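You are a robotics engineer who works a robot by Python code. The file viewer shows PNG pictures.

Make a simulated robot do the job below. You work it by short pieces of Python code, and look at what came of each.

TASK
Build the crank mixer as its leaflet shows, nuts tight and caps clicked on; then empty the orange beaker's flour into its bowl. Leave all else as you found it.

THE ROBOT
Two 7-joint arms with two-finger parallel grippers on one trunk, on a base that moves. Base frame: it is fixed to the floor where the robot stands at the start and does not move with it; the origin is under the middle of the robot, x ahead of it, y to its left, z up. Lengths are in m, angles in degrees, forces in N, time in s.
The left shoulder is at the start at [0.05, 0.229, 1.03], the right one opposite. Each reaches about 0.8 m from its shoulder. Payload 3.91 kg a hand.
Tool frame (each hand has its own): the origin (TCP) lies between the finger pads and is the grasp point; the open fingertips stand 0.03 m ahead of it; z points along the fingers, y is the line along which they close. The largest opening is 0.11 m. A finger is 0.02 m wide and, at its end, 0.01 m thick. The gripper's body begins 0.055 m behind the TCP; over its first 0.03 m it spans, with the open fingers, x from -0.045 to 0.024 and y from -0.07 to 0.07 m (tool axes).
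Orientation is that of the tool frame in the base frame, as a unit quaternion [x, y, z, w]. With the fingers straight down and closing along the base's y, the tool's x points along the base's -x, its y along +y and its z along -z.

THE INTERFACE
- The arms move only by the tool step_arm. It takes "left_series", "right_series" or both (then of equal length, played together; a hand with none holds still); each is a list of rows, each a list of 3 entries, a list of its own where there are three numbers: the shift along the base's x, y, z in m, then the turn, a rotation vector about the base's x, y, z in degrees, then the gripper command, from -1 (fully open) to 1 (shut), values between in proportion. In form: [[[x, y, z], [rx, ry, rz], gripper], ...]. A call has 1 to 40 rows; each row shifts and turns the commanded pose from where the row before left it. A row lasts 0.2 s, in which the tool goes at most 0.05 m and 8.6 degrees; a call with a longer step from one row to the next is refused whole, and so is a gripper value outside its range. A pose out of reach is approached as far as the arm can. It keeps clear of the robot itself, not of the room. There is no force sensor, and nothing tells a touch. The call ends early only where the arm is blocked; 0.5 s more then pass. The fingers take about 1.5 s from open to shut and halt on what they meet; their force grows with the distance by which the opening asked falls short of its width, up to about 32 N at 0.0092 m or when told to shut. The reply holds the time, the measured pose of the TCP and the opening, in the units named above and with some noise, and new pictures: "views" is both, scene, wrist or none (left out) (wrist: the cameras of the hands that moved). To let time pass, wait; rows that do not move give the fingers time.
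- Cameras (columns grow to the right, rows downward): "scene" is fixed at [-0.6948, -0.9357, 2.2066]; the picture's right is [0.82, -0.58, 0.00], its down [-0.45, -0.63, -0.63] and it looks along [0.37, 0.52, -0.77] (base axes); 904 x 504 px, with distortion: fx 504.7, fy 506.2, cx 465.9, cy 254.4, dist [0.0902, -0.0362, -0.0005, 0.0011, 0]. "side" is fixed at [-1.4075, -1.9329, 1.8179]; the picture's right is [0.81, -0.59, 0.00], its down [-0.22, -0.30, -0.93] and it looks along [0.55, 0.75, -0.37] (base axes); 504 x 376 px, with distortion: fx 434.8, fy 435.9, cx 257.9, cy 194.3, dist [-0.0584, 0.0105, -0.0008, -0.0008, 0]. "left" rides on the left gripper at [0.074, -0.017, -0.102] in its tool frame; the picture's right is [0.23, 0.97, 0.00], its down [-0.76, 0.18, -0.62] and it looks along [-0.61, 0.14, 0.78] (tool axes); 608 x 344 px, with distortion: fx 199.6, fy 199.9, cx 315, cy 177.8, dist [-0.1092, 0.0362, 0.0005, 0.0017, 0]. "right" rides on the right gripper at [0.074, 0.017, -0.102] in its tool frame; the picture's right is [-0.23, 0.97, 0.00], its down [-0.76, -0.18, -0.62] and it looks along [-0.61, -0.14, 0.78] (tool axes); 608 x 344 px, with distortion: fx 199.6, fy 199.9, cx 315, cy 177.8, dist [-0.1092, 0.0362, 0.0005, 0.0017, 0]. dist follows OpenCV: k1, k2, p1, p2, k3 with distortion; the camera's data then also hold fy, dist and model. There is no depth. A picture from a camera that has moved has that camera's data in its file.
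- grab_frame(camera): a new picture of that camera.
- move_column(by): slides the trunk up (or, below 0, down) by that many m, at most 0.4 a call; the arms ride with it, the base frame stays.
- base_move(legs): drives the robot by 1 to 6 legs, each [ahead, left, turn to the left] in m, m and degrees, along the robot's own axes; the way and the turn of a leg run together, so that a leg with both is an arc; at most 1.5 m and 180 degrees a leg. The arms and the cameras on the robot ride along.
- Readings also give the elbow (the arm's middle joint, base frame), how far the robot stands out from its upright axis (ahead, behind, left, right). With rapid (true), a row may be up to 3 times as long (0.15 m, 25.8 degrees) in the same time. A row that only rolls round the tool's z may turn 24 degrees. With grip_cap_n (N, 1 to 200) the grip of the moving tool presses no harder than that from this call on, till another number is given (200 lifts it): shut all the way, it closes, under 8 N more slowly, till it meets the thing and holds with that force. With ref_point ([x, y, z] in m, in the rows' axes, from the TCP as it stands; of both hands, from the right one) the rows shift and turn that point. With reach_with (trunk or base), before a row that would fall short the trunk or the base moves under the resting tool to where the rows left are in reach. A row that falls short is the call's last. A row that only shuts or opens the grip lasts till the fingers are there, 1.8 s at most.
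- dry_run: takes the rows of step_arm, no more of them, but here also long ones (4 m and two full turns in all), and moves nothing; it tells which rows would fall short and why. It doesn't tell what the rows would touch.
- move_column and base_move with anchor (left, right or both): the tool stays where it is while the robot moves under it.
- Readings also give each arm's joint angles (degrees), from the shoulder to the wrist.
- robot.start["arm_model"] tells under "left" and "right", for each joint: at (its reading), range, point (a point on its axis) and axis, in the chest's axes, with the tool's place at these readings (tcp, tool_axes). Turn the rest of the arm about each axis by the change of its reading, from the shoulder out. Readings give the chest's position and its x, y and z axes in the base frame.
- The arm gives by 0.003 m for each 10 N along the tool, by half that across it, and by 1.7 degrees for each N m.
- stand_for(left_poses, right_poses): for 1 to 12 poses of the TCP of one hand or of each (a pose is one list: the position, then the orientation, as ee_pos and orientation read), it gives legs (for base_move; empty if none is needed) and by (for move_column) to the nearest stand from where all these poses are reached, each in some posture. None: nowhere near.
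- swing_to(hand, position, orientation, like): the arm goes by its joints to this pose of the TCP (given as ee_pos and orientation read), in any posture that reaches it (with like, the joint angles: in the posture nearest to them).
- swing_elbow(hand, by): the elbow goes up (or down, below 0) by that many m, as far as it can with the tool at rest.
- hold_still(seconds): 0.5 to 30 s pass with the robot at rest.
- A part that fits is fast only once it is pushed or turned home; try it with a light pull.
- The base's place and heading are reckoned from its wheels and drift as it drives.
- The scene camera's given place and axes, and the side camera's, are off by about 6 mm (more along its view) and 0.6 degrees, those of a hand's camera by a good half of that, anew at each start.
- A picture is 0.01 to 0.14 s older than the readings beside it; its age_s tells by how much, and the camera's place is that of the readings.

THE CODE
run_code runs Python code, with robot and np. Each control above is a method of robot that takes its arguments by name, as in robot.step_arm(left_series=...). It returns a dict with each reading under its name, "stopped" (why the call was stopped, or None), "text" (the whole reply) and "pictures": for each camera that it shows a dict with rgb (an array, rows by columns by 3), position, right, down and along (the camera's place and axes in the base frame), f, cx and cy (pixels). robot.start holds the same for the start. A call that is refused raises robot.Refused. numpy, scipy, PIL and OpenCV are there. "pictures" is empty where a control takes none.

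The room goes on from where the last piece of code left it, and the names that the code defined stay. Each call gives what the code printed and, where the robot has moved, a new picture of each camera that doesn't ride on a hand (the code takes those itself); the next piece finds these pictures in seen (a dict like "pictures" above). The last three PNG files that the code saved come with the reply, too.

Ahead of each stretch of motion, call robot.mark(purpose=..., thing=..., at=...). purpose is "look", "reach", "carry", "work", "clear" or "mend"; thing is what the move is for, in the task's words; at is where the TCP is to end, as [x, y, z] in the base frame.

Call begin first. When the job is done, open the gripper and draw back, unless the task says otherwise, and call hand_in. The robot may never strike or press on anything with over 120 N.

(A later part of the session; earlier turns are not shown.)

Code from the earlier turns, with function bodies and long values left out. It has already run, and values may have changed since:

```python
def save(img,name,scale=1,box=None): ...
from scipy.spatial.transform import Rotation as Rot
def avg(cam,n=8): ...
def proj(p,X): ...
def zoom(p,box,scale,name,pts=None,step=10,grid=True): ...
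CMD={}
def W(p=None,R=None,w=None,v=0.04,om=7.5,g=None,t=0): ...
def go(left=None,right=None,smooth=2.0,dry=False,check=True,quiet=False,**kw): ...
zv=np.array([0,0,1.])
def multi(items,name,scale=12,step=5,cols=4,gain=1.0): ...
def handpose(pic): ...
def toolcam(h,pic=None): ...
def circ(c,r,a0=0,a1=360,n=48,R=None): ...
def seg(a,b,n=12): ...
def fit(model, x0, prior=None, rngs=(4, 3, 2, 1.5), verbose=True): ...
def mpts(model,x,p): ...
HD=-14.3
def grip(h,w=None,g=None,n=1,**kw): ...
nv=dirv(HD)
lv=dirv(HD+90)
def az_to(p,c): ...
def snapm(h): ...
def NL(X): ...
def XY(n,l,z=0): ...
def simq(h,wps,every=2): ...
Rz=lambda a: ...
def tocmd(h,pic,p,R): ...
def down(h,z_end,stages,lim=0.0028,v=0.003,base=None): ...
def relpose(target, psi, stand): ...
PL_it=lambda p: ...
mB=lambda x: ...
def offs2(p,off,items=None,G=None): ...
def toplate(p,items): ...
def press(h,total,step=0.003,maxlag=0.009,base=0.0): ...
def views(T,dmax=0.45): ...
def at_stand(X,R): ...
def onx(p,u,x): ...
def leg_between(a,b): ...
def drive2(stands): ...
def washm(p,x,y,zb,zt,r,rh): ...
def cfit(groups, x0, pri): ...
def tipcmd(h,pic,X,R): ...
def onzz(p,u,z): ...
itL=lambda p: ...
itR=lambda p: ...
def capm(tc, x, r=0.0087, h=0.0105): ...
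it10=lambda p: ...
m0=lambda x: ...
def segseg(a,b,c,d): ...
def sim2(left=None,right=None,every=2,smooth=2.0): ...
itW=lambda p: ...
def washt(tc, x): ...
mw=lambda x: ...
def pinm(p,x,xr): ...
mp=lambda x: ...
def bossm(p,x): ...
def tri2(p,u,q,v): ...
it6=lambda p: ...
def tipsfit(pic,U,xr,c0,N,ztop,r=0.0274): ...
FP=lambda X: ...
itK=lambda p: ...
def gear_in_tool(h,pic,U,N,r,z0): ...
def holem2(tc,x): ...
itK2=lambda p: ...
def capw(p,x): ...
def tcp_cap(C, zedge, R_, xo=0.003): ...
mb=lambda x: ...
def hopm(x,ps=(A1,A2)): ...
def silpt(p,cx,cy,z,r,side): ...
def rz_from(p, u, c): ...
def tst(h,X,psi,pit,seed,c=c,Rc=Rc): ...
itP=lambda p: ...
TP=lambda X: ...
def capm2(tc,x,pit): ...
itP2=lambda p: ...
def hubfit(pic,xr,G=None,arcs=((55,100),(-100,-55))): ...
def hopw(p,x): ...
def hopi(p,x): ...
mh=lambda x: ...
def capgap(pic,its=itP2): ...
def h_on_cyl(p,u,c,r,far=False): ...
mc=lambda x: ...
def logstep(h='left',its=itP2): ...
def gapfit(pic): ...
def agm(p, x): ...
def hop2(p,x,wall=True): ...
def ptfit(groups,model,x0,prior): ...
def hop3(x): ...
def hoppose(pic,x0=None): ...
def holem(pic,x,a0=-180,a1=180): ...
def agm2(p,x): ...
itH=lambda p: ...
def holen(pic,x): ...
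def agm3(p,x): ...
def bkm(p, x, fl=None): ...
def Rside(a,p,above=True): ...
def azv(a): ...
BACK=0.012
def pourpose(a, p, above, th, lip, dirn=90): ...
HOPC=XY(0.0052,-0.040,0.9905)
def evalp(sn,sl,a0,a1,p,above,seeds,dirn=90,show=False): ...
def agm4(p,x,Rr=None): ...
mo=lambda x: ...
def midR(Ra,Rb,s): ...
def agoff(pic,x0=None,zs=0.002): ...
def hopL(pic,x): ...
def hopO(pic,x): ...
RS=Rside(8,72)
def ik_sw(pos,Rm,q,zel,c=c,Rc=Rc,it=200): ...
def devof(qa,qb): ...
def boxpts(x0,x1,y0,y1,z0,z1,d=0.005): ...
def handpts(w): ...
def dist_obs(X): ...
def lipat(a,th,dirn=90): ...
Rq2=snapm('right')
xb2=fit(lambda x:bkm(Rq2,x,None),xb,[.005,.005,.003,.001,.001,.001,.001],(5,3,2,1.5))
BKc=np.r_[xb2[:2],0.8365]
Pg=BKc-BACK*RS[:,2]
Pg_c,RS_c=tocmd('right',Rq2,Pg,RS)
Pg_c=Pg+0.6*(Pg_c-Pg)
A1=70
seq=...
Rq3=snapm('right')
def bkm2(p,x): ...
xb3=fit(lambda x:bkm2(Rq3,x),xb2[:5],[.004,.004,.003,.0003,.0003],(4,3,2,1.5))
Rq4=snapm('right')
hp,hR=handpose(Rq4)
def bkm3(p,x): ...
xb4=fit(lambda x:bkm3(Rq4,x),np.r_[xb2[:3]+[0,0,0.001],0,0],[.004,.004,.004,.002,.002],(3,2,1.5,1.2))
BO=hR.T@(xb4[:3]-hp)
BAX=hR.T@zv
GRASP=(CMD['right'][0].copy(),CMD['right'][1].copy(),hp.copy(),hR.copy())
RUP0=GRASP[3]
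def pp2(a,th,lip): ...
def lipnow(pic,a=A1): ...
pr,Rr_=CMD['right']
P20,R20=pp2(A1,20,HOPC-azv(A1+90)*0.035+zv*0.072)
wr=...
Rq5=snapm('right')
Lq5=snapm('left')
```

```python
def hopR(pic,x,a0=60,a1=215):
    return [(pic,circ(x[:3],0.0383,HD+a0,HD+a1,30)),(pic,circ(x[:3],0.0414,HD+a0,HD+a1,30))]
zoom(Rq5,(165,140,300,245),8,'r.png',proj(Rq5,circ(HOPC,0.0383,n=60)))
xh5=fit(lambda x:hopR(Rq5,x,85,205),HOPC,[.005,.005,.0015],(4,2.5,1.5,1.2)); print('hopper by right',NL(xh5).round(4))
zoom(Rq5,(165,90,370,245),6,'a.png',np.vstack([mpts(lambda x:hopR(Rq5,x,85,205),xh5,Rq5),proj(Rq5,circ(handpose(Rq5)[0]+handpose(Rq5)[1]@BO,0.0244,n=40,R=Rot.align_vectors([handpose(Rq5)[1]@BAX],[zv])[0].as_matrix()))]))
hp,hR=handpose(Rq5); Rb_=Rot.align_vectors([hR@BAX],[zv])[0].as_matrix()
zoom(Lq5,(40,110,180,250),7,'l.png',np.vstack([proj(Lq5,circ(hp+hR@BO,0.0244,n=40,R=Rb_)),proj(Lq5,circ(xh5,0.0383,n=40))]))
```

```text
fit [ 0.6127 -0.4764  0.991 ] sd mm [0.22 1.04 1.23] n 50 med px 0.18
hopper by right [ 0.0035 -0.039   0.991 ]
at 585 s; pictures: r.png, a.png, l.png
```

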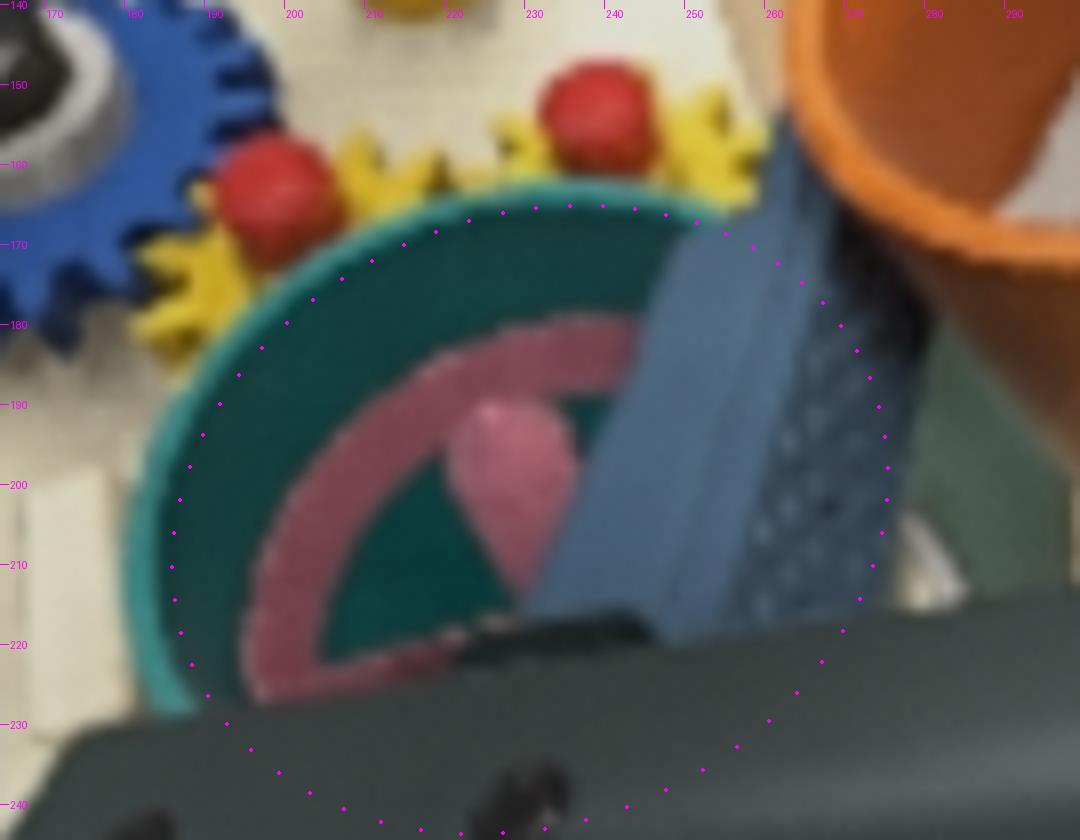

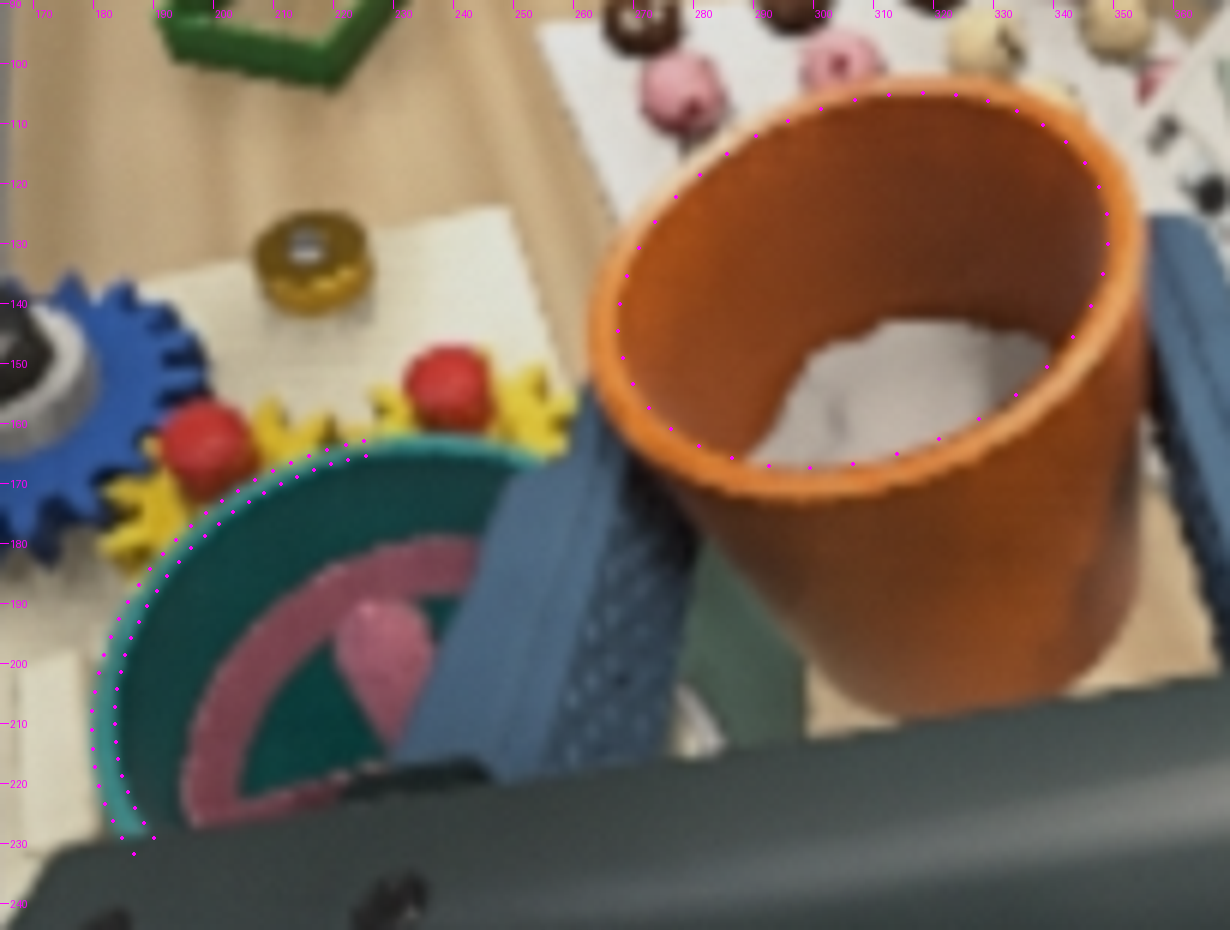

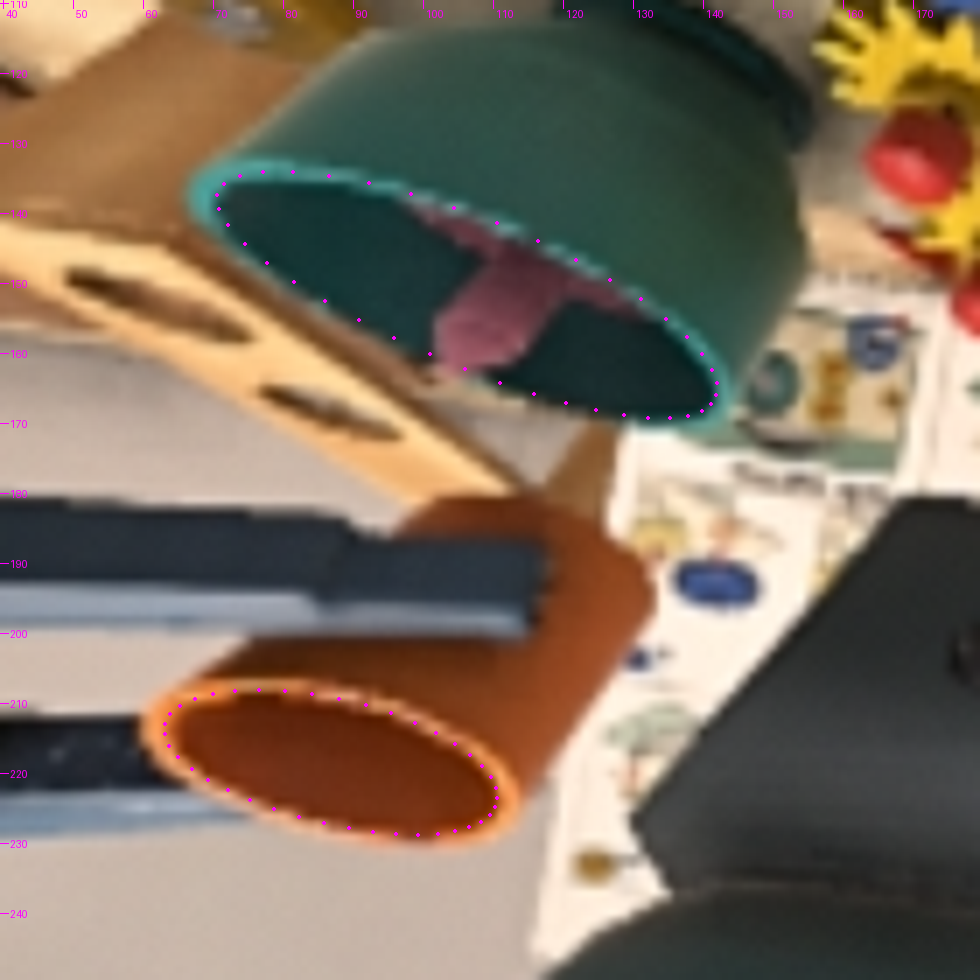

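```python
HC=np.r_[(xh5[:2]*2+HOPC[:2])/3,0.991]
RES=np.array([0.001,0.0017,-0.0012])
def lip2(th): return HC-azv(A1+90)*np.interp(th,[20,45,100,130],[0.035,0.020,0.018,0.019])+zv*np.interp(th,[20,30,55,75,95,130],[0.072,0.061,0.043,0.034,0.028,0.025])
def pw(th,om,v=0.02):
    P_,R_=pp2(A1,th,lip2(th)); return W(p=P_-RES,R=R_,om=om,v=v)
robot.mark(purpose='work',thing="orange beaker's flour",at=[float(v) for v in pp2(A1,120,lip2(120))[0]])
go(right=[pw(30,4.5),pw(40,4.5),pw(50,3.5),pw(60,3)],smooth=1.5)
def look(nm='r.png',nl='l.png'):
    a_=snapm('right'); b_=snapm('left'); L_=lipnow(a_); print('tip %.1f az %.0f lip-hopper'%L_[1:],((NL(L_[0])-NL(HC))*1000).round(1))
    zoom(a_,(130,40,400,240),4.5,nm); zoom(b_,(20,80,200,240),6,nl); return a_,b_
Rq6,Lq6=look()
```

```text
right at [ 0.6476 -0.5155  1.0463] meas-cmd mm [-0.3  0.7  1.6] rot [ 0.  -0.   0.2] w 0.0532 q [ 22.   8.  -6.  98.  67. -58.  71.] t 588.3
snap 315 right pose-cmd mm [0.4 1.6 1.2] [ 0.05 -0.    0.19]
snap 316 left pose-cmd mm [0.3 2.6 1.5] [-0.13  0.2   0.16]
tip 60.0 az 160 lip-hopper [17.6 -7.  43.2]
at 588 s; pictures: scene, side, r.png, l.png
```

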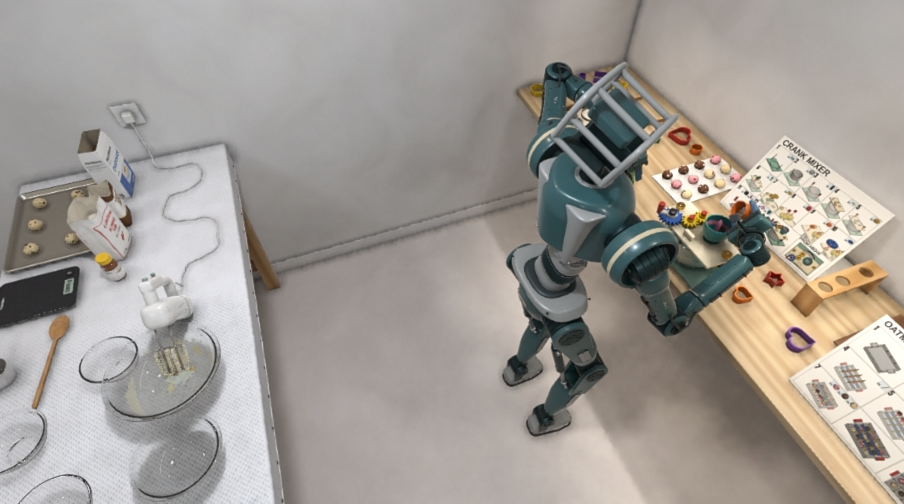

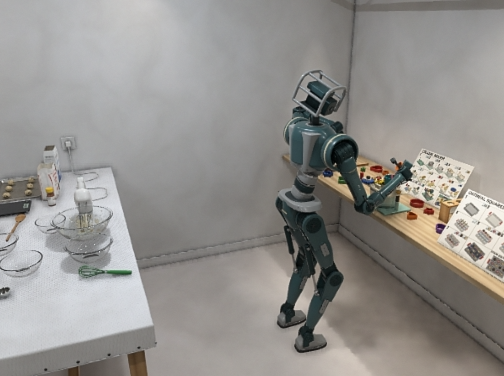

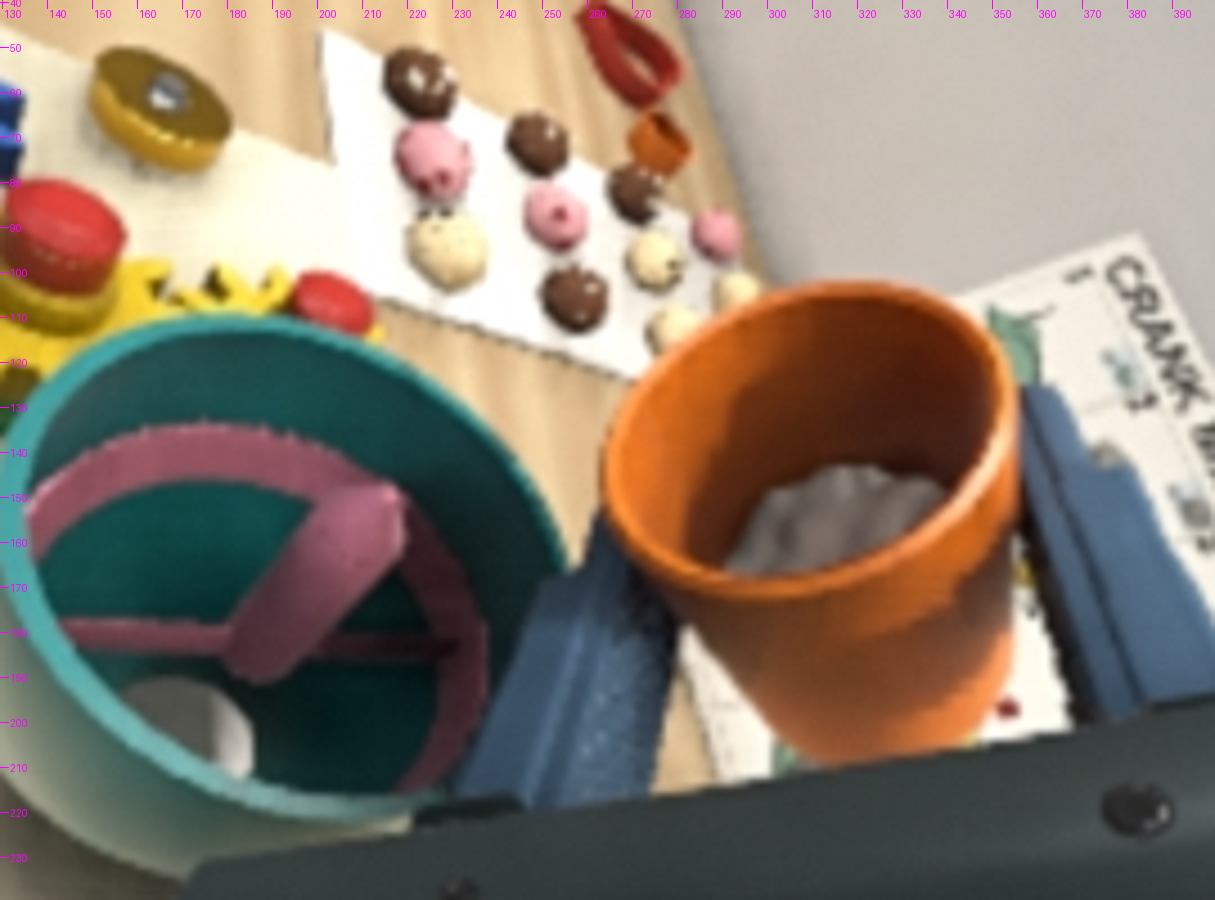

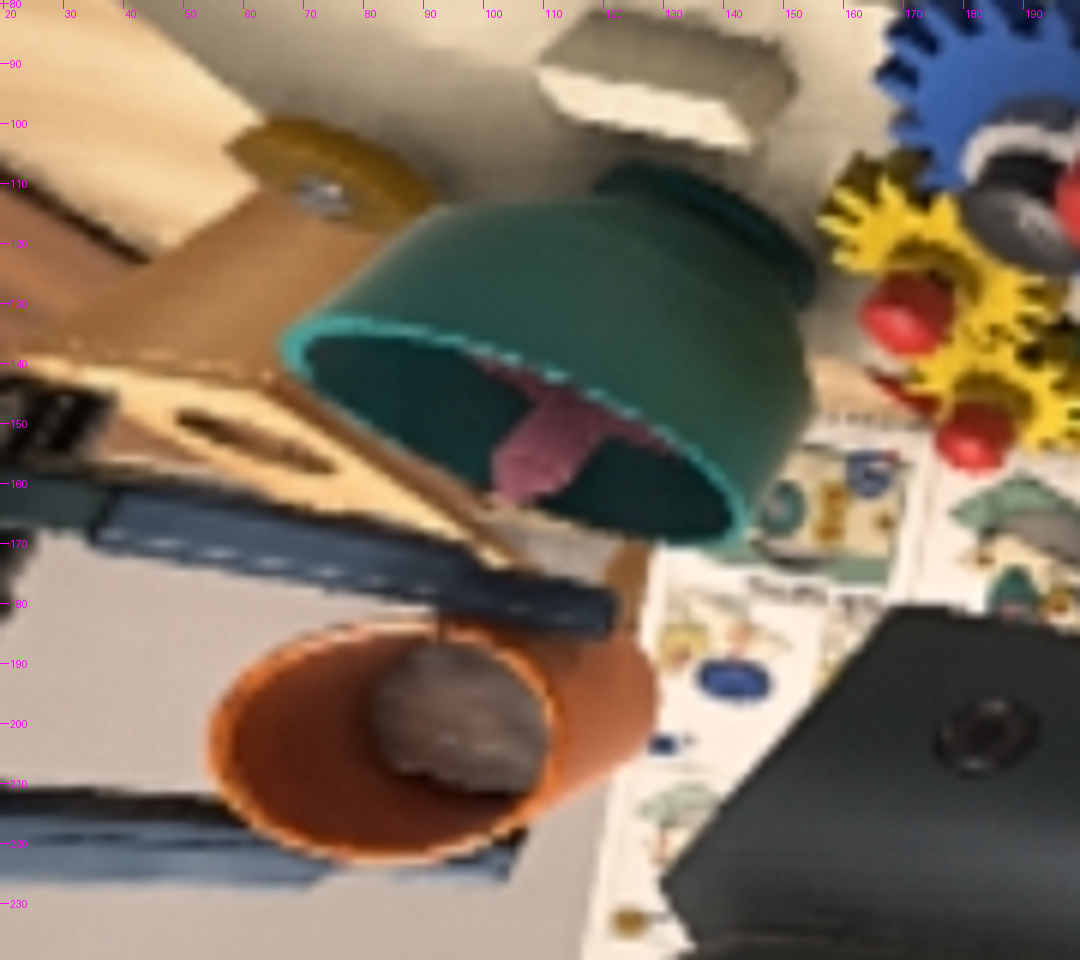

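```python
RES=np.array([0.0005,0.0016,0.001])
def lip2(th): return HC-azv(A1+90)*np.interp(th,[20,45,60,80,130],[0.035,0.020,0.0195,0.022,0.023])+zv*np.interp(th,[20,30,55,75,95,130],[0.072,0.061,0.043,0.034,0.028,0.025])
go(right=[pw(70,2.5),pw(82,2)],smooth=1.5)
Rq7,Lq7=look()
```

```text
right at [ 0.6438 -0.5135  1.0431] meas-cmd mm [-1.2  0.3 -1.4] rot [ 0.1 -0.3  0. ] w 0.0532 q [ 18.   8.  -7.  98.  73. -49.  44.] t 591.1
snap 317 right pose-cmd mm [-0.7  1.2 -0.6] [ 0.14 -0.2   0.09]
snap 318 left pose-cmd mm [0.2 2.6 1.6] [-0.13  0.2   0.16]
tip 82.1 az 160 lip-hopper [19.7 -8.3 30.3]
at 591 s; pictures: scene, side, r.png, l.png
```

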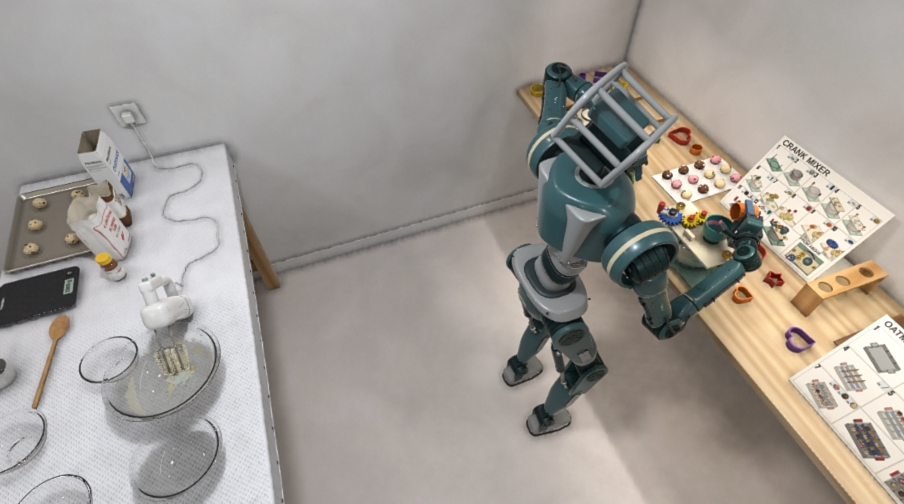

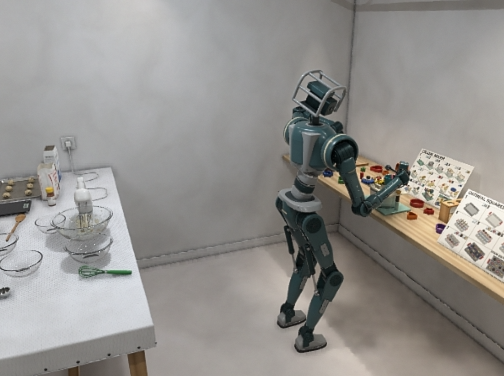

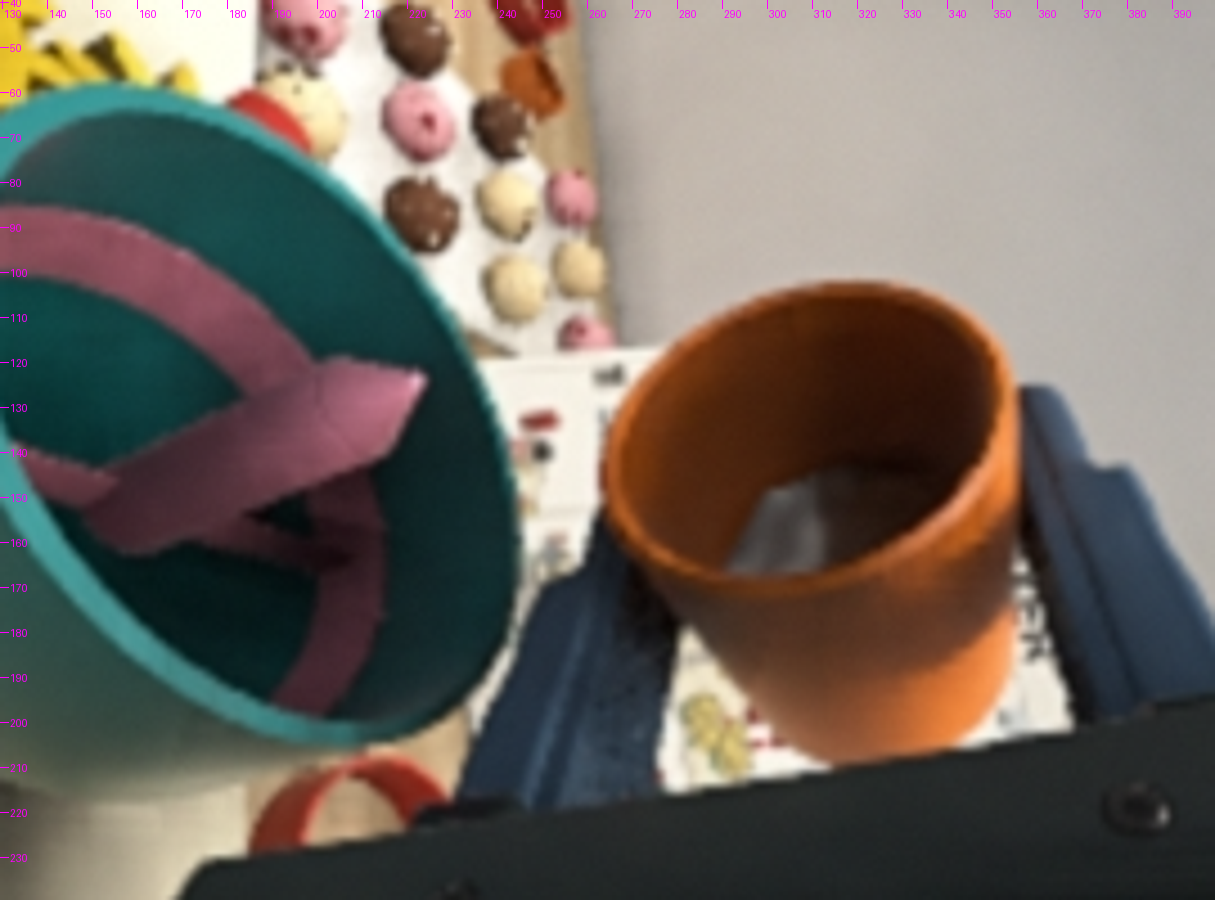

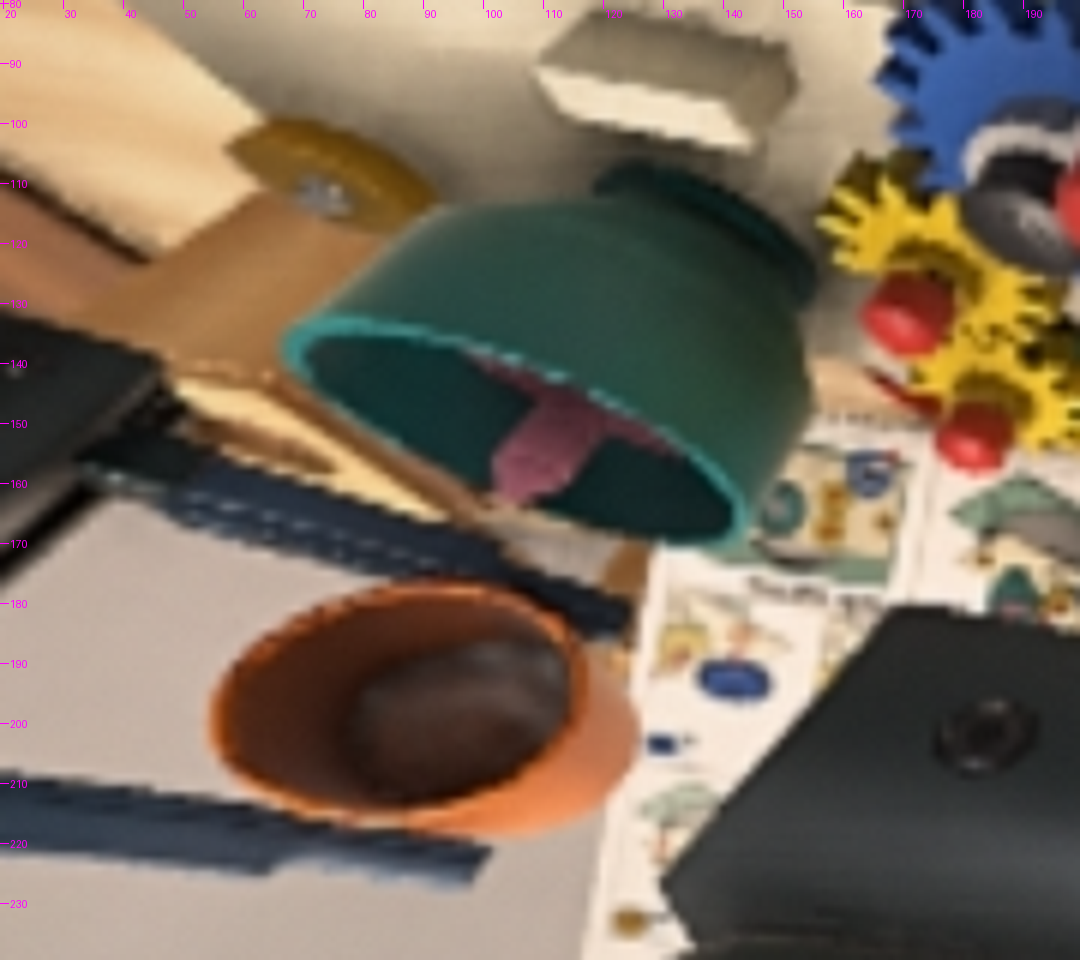

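```python
xh7=fit(lambda x:[(Rq7,circ(x[:3],0.0383,HD-140,HD+150,50)),(Rq7,circ(x[:3],0.0414,HD-30,HD+130,30))],HC,[.004,.004,.003],(4,2.5,1.5,1.2)); print('hopper by right',NL(xh7).round(4),'lip-hopper',((NL(lipnow(Rq7)[0])-NL(xh7))*1000).round(1))
tcr_=toolcam('right',Rq7); w_=0.0532
E=[seg([0.01,-(w_/2+t),z0],[0.01,-(w_/2+t),z1],12) for t,z0,z1 in((0.010,0.012,0.031),(0.016,-0.055,0.012),(0.0,-0.055,0.031))]
zoom(Rq7,(90,40,330,260),5,'r.png',np.vstack([proj(tcr_,np.vstack(E)),proj(Rq7,circ(xh7,0.0383,n=50))]))
def handpts2(w):
    o=handpts(w); F=[]
    for s in(1,-1):
        for z0,z1,t in((0.012,0.032,0.010),(-0.055,0.012,0.016)):
            b=boxpts(-0.01,0.01,w/2,w/2+t,z0,z1,0.002); b[:,1]*=s; F.append(b)
    o['fing']=np.vstack(F); return o
HPt=handpts2(w_); bkT=np.vstack([circ([0,0,-d],np.interp(d,[0,0.058],[0.0272,0.0245]),n=48) for d in np.linspace(0,0.058,15)])@Rot.align_vectors([BAX],[zv])[0].as_matrix().T+BO
for th in(82,95,105,115,125,135,145):
    P_,R_=pp2(A1,th,lip2(th)); print(th,NL(P_).round(3),{k:dist_obs(P_+v@R_.T) for k,v in list(HPt.items())+[('beaker',bkT)]})
Sd=avg('side',1); Ss=avg('scene',1)
u=np.array(proj(Ss,HC)).ravel().astype(int); v=np.array(proj(Sd,HC)).ravel().astype(int)
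multi([(Ss,(u[0]-45,u[1]-45,u[0]+65,u[1]+55)),(Sd,(v[0]-55,v[1]-50,v[0]+55,v[1]+50))],'b.png',scale=7,step=10,cols=2)
save(Lq7['rgb'],'l.png',2.2)
```

```text
fit [ 0.612  -0.4772  0.9924] sd mm [0.11 0.1  0.13] n 64 med px 0.2
hopper by right [ 0.0029 -0.0399  0.9924] lip-hopper [20.8 -7.7 28.9]
82 [ 0.044 -0.066  1.045] {'fing': 'hop 12', 'body': 'hop 15', 'back': 'nut 40', 'cam': 'hop 73', 'beaker': 'stem 21'}
95 [ 0.038 -0.064  1.046] {'fing': 'hop 12', 'body': 'hop 15', 'back': 'nut 36', 'cam': 'hop 62', 'beaker': 'stem 19'}
105 [ 0.034 -0.063  1.048] {'fing': 'hop 13', 'body': 'hop 16', 'back': 'nut 30', 'cam': 'hop 56', 'beaker': 'stem 19'}
115 [ 0.029 -0.061  1.049] {'fing': 'hop 14', 'body': 'hop 16', 'back': 'nut 21', 'cam': 'hop 50', 'beaker': 'stem 19'}
125 [ 0.024 -0.059  1.05 ] {'fing': 'hop 15', 'body': 'hop 17', 'back': 'nut 12', 'cam': 'plate 43', 'beaker': 'stem 19'}
135 [ 0.018 -0.057  1.049] {'fing': 'hop 17', 'body': 'hop 18', 'back': 'nut 7', 'cam': 'plate 26', 'beaker': 'stem 19'}
145 [ 0.013 -0.055  1.048] {'fing': 'hop 20', 'body': 'hop 18', 'back': 'nut 4', 'cam': 'plate 10', 'beaker': 'stem 19'}
at 591 s; pictures: r.png, b.png, l.png
```

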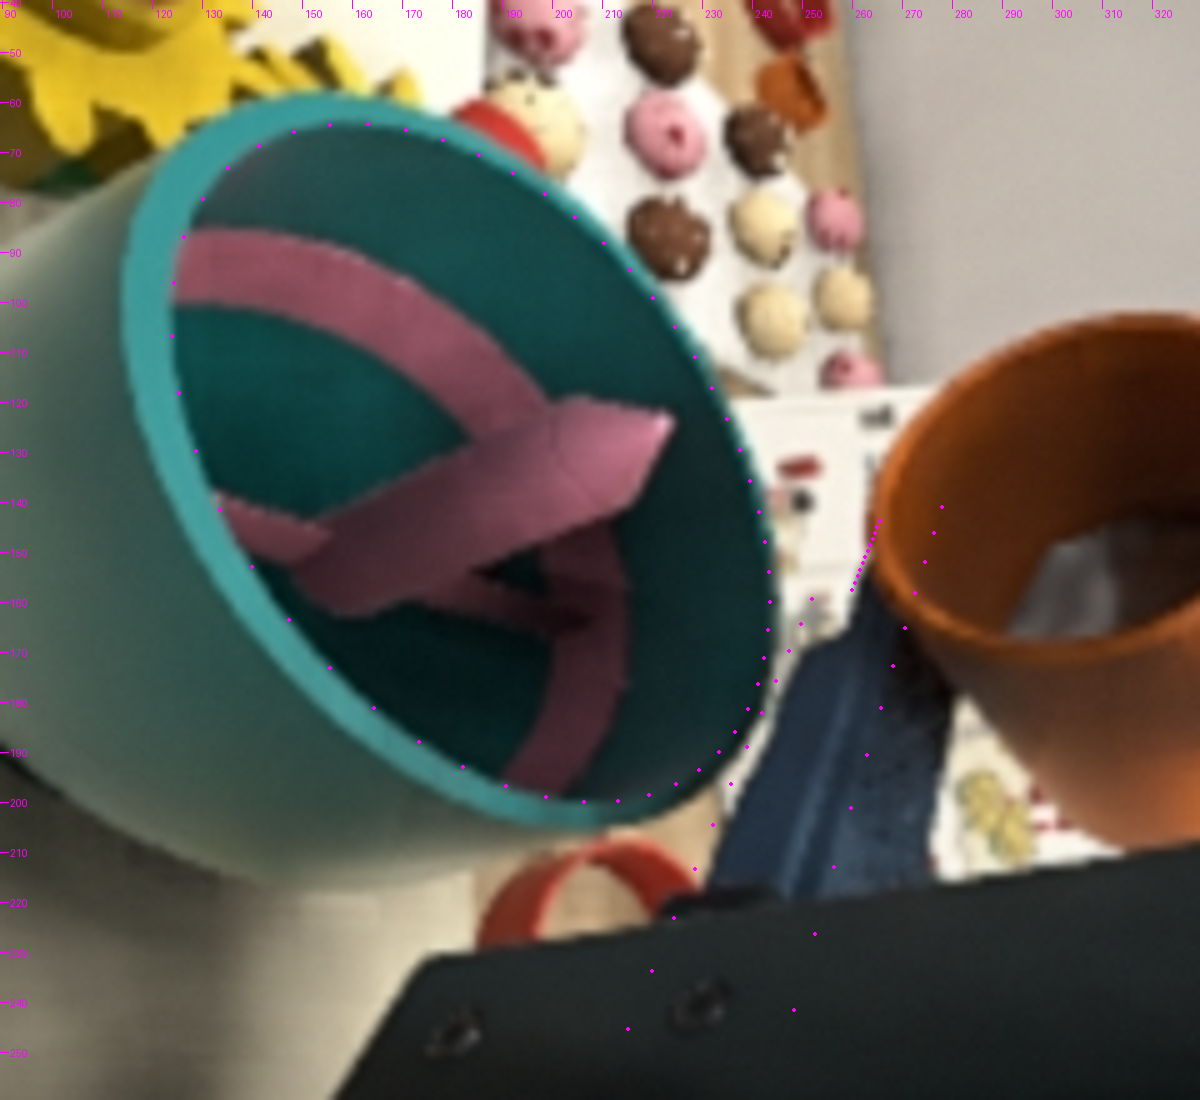

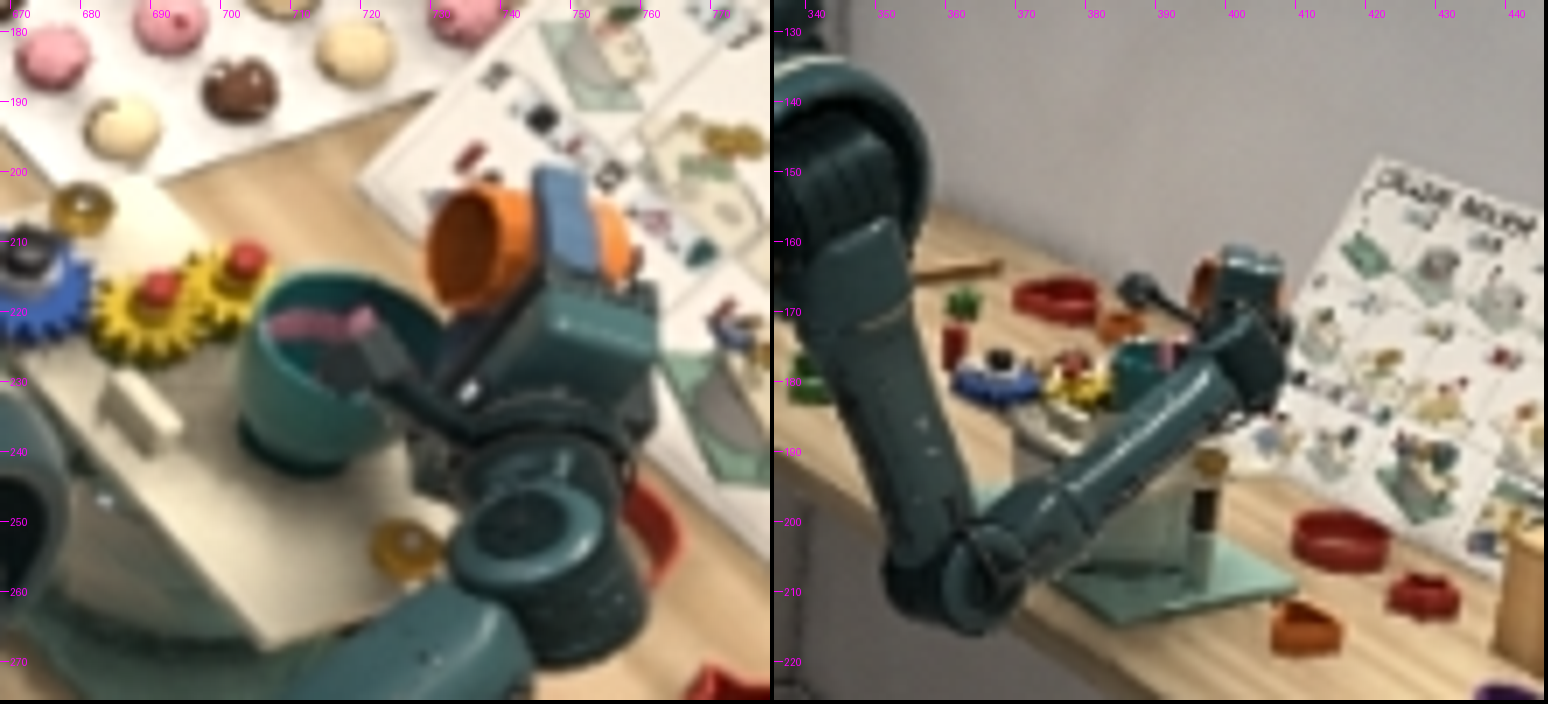

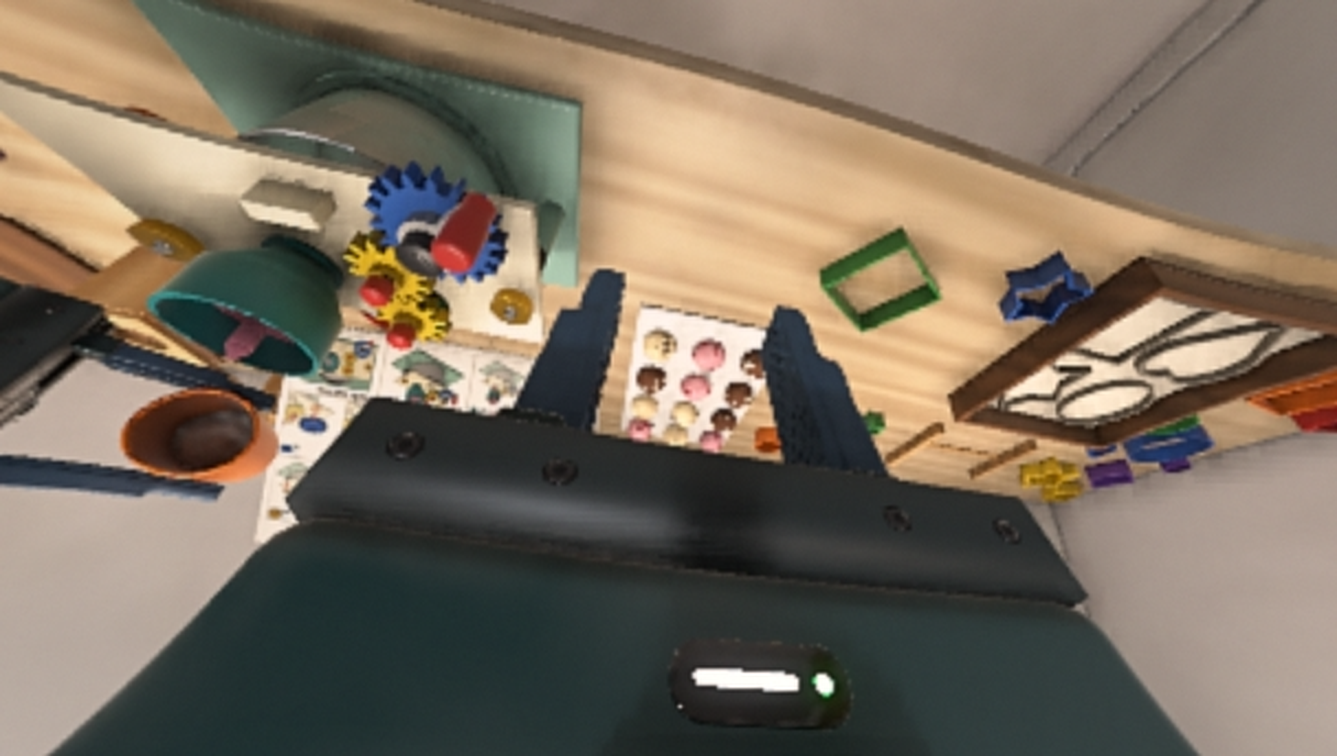

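```python
RES=np.array([0.0002,0.0013,0.0]); HC=np.r_[xh7[:2],0.9915]
def lip2(th): return HC-azv(A1+90)*np.interp(th,[80,130],[0.022,0.022])+zv*np.interp(th,[75,82,95,130],[0.034,0.030,0.025,0.022])
go(right=[pw(91,2),pw(100,1.8)],smooth=1.5)
def look(nm='r.png',nl='l.png'):
    a_=snapm('right'); b_=snapm('left'); L_=lipnow(a_); print('tip %.1f az %.0f lip-hopper'%L_[1:],((NL(L_[0])-NL(HC))*1000).round(1))
    zoom(a_,(60,0,400,240),4,nm,step=20); zoom(b_,(20,80,200,240),6,nl); return a_,b_
Rq8,Lq8=look()
```

```text
right at [ 0.637  -0.509   1.0446] meas-cmd mm [-0.2  0.4 -0.4] rot [0.1 0.1 0. ] w 0.0532 q [ 16.   8.  -7.  98.  81. -45.  20.] t 593.5
snap 319 right pose-cmd mm [-0.1  0.6 -0.1] [0.1  0.14 0.09]
snap 320 left pose-cmd mm [0.3 2.5 1.6] [-0.13  0.2   0.15]
tip 99.8 az 160 lip-hopper [20.4 -8.3 24.5]
at 594 s; pictures: scene, side, r.png, l.png
```

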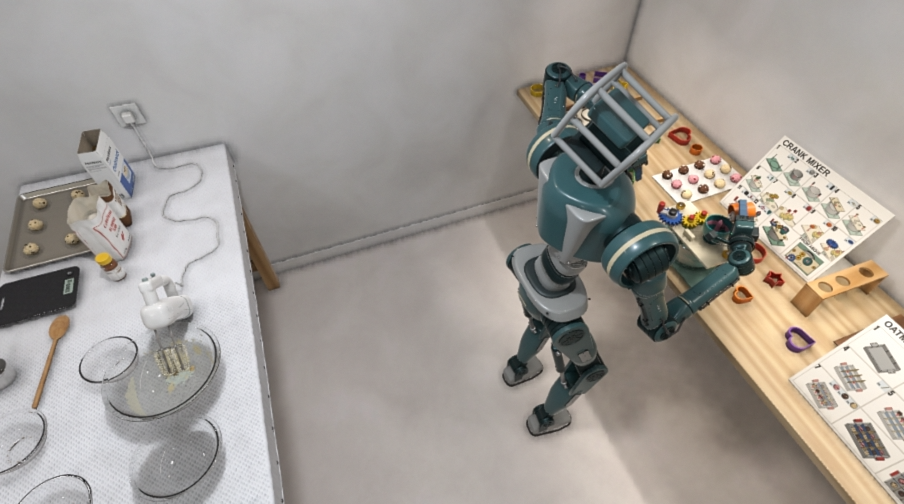

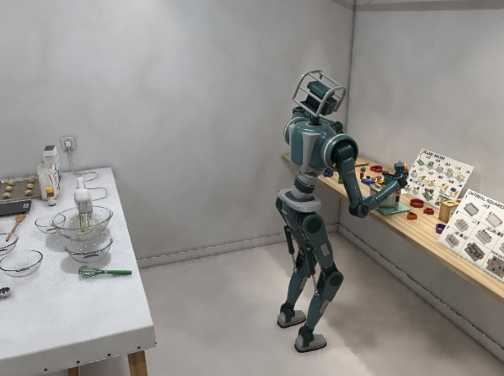

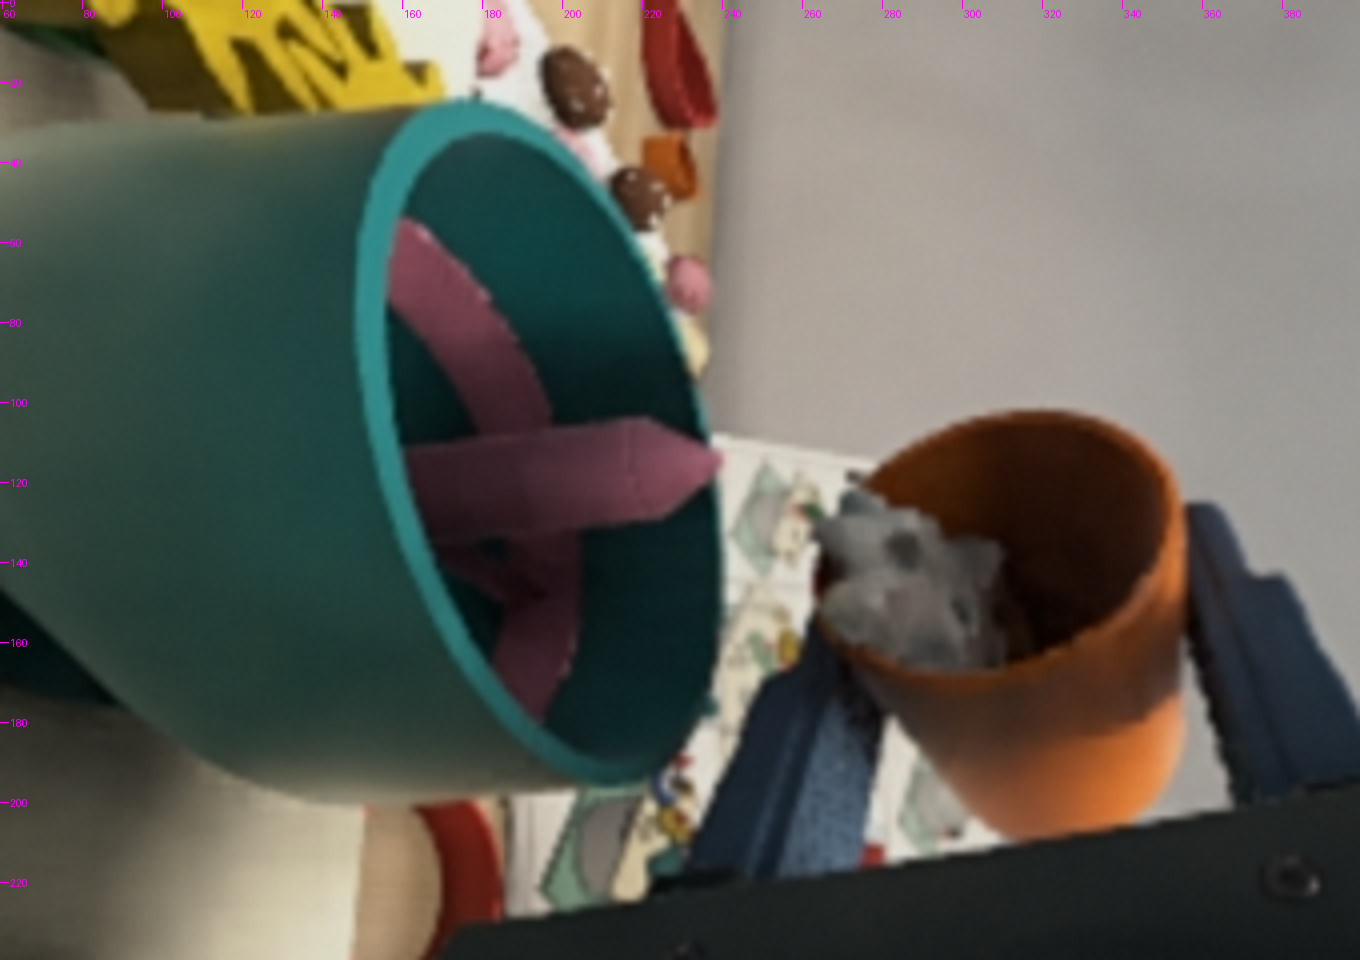

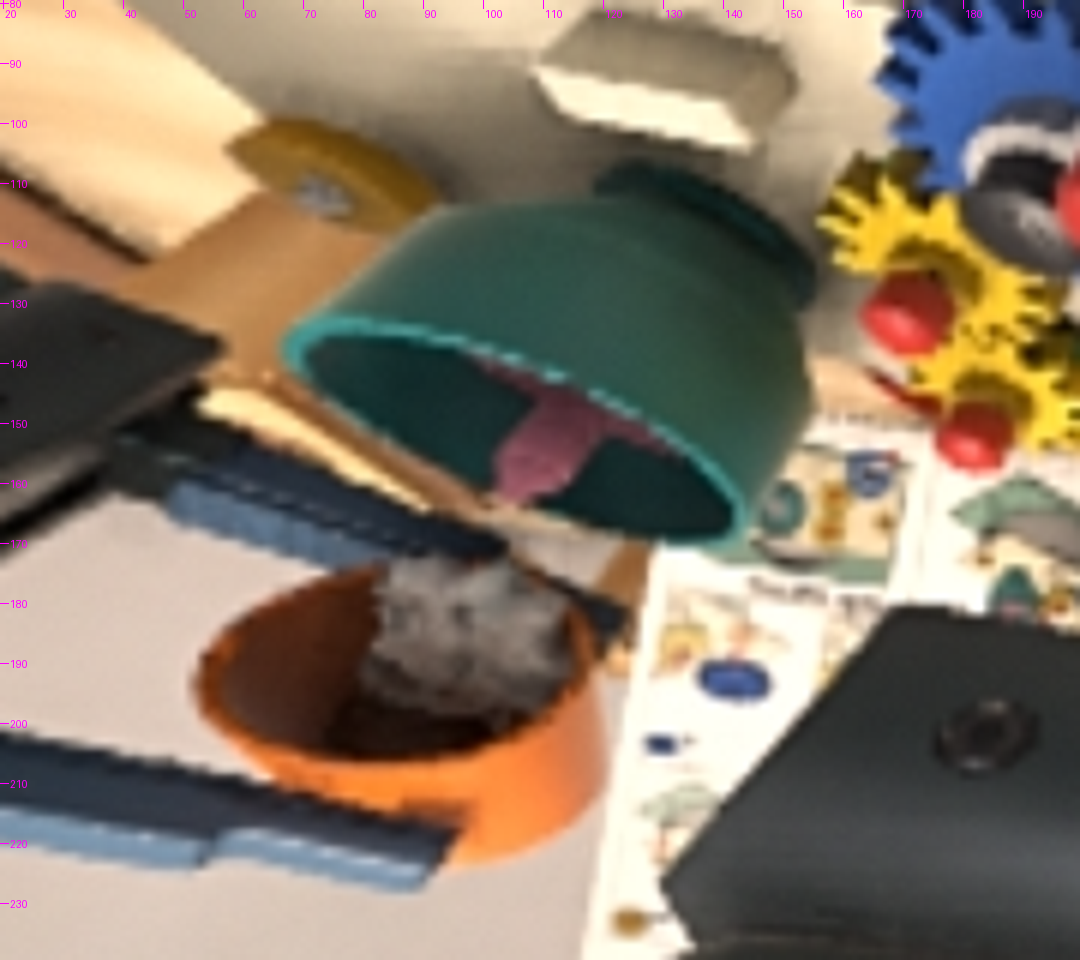

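```python
go(right=[pw(106,1.2),pw(113,1.2)],smooth=1)
Rq9,Lq9=look()
```

```text
right at [ 0.6307 -0.5044  1.0483] meas-cmd mm [-0.7  1.2  1.5] rot [-0.2 -0.1 -0.1] w 0.0532 q [ 14.   7.  -7.  97.  87. -45.   1.] t 596.8
snap 321 right pose-cmd mm [-0.1  1.3  1.5] [-0.19 -0.01 -0.01]
snap 322 left pose-cmd mm [0.2 2.6 1.6] [-0.13  0.2   0.16]
tip 113.1 az 160 lip-hopper [20.5 -7.6 24.9]
at 597 s; pictures: scene, side, r.png, l.png
```

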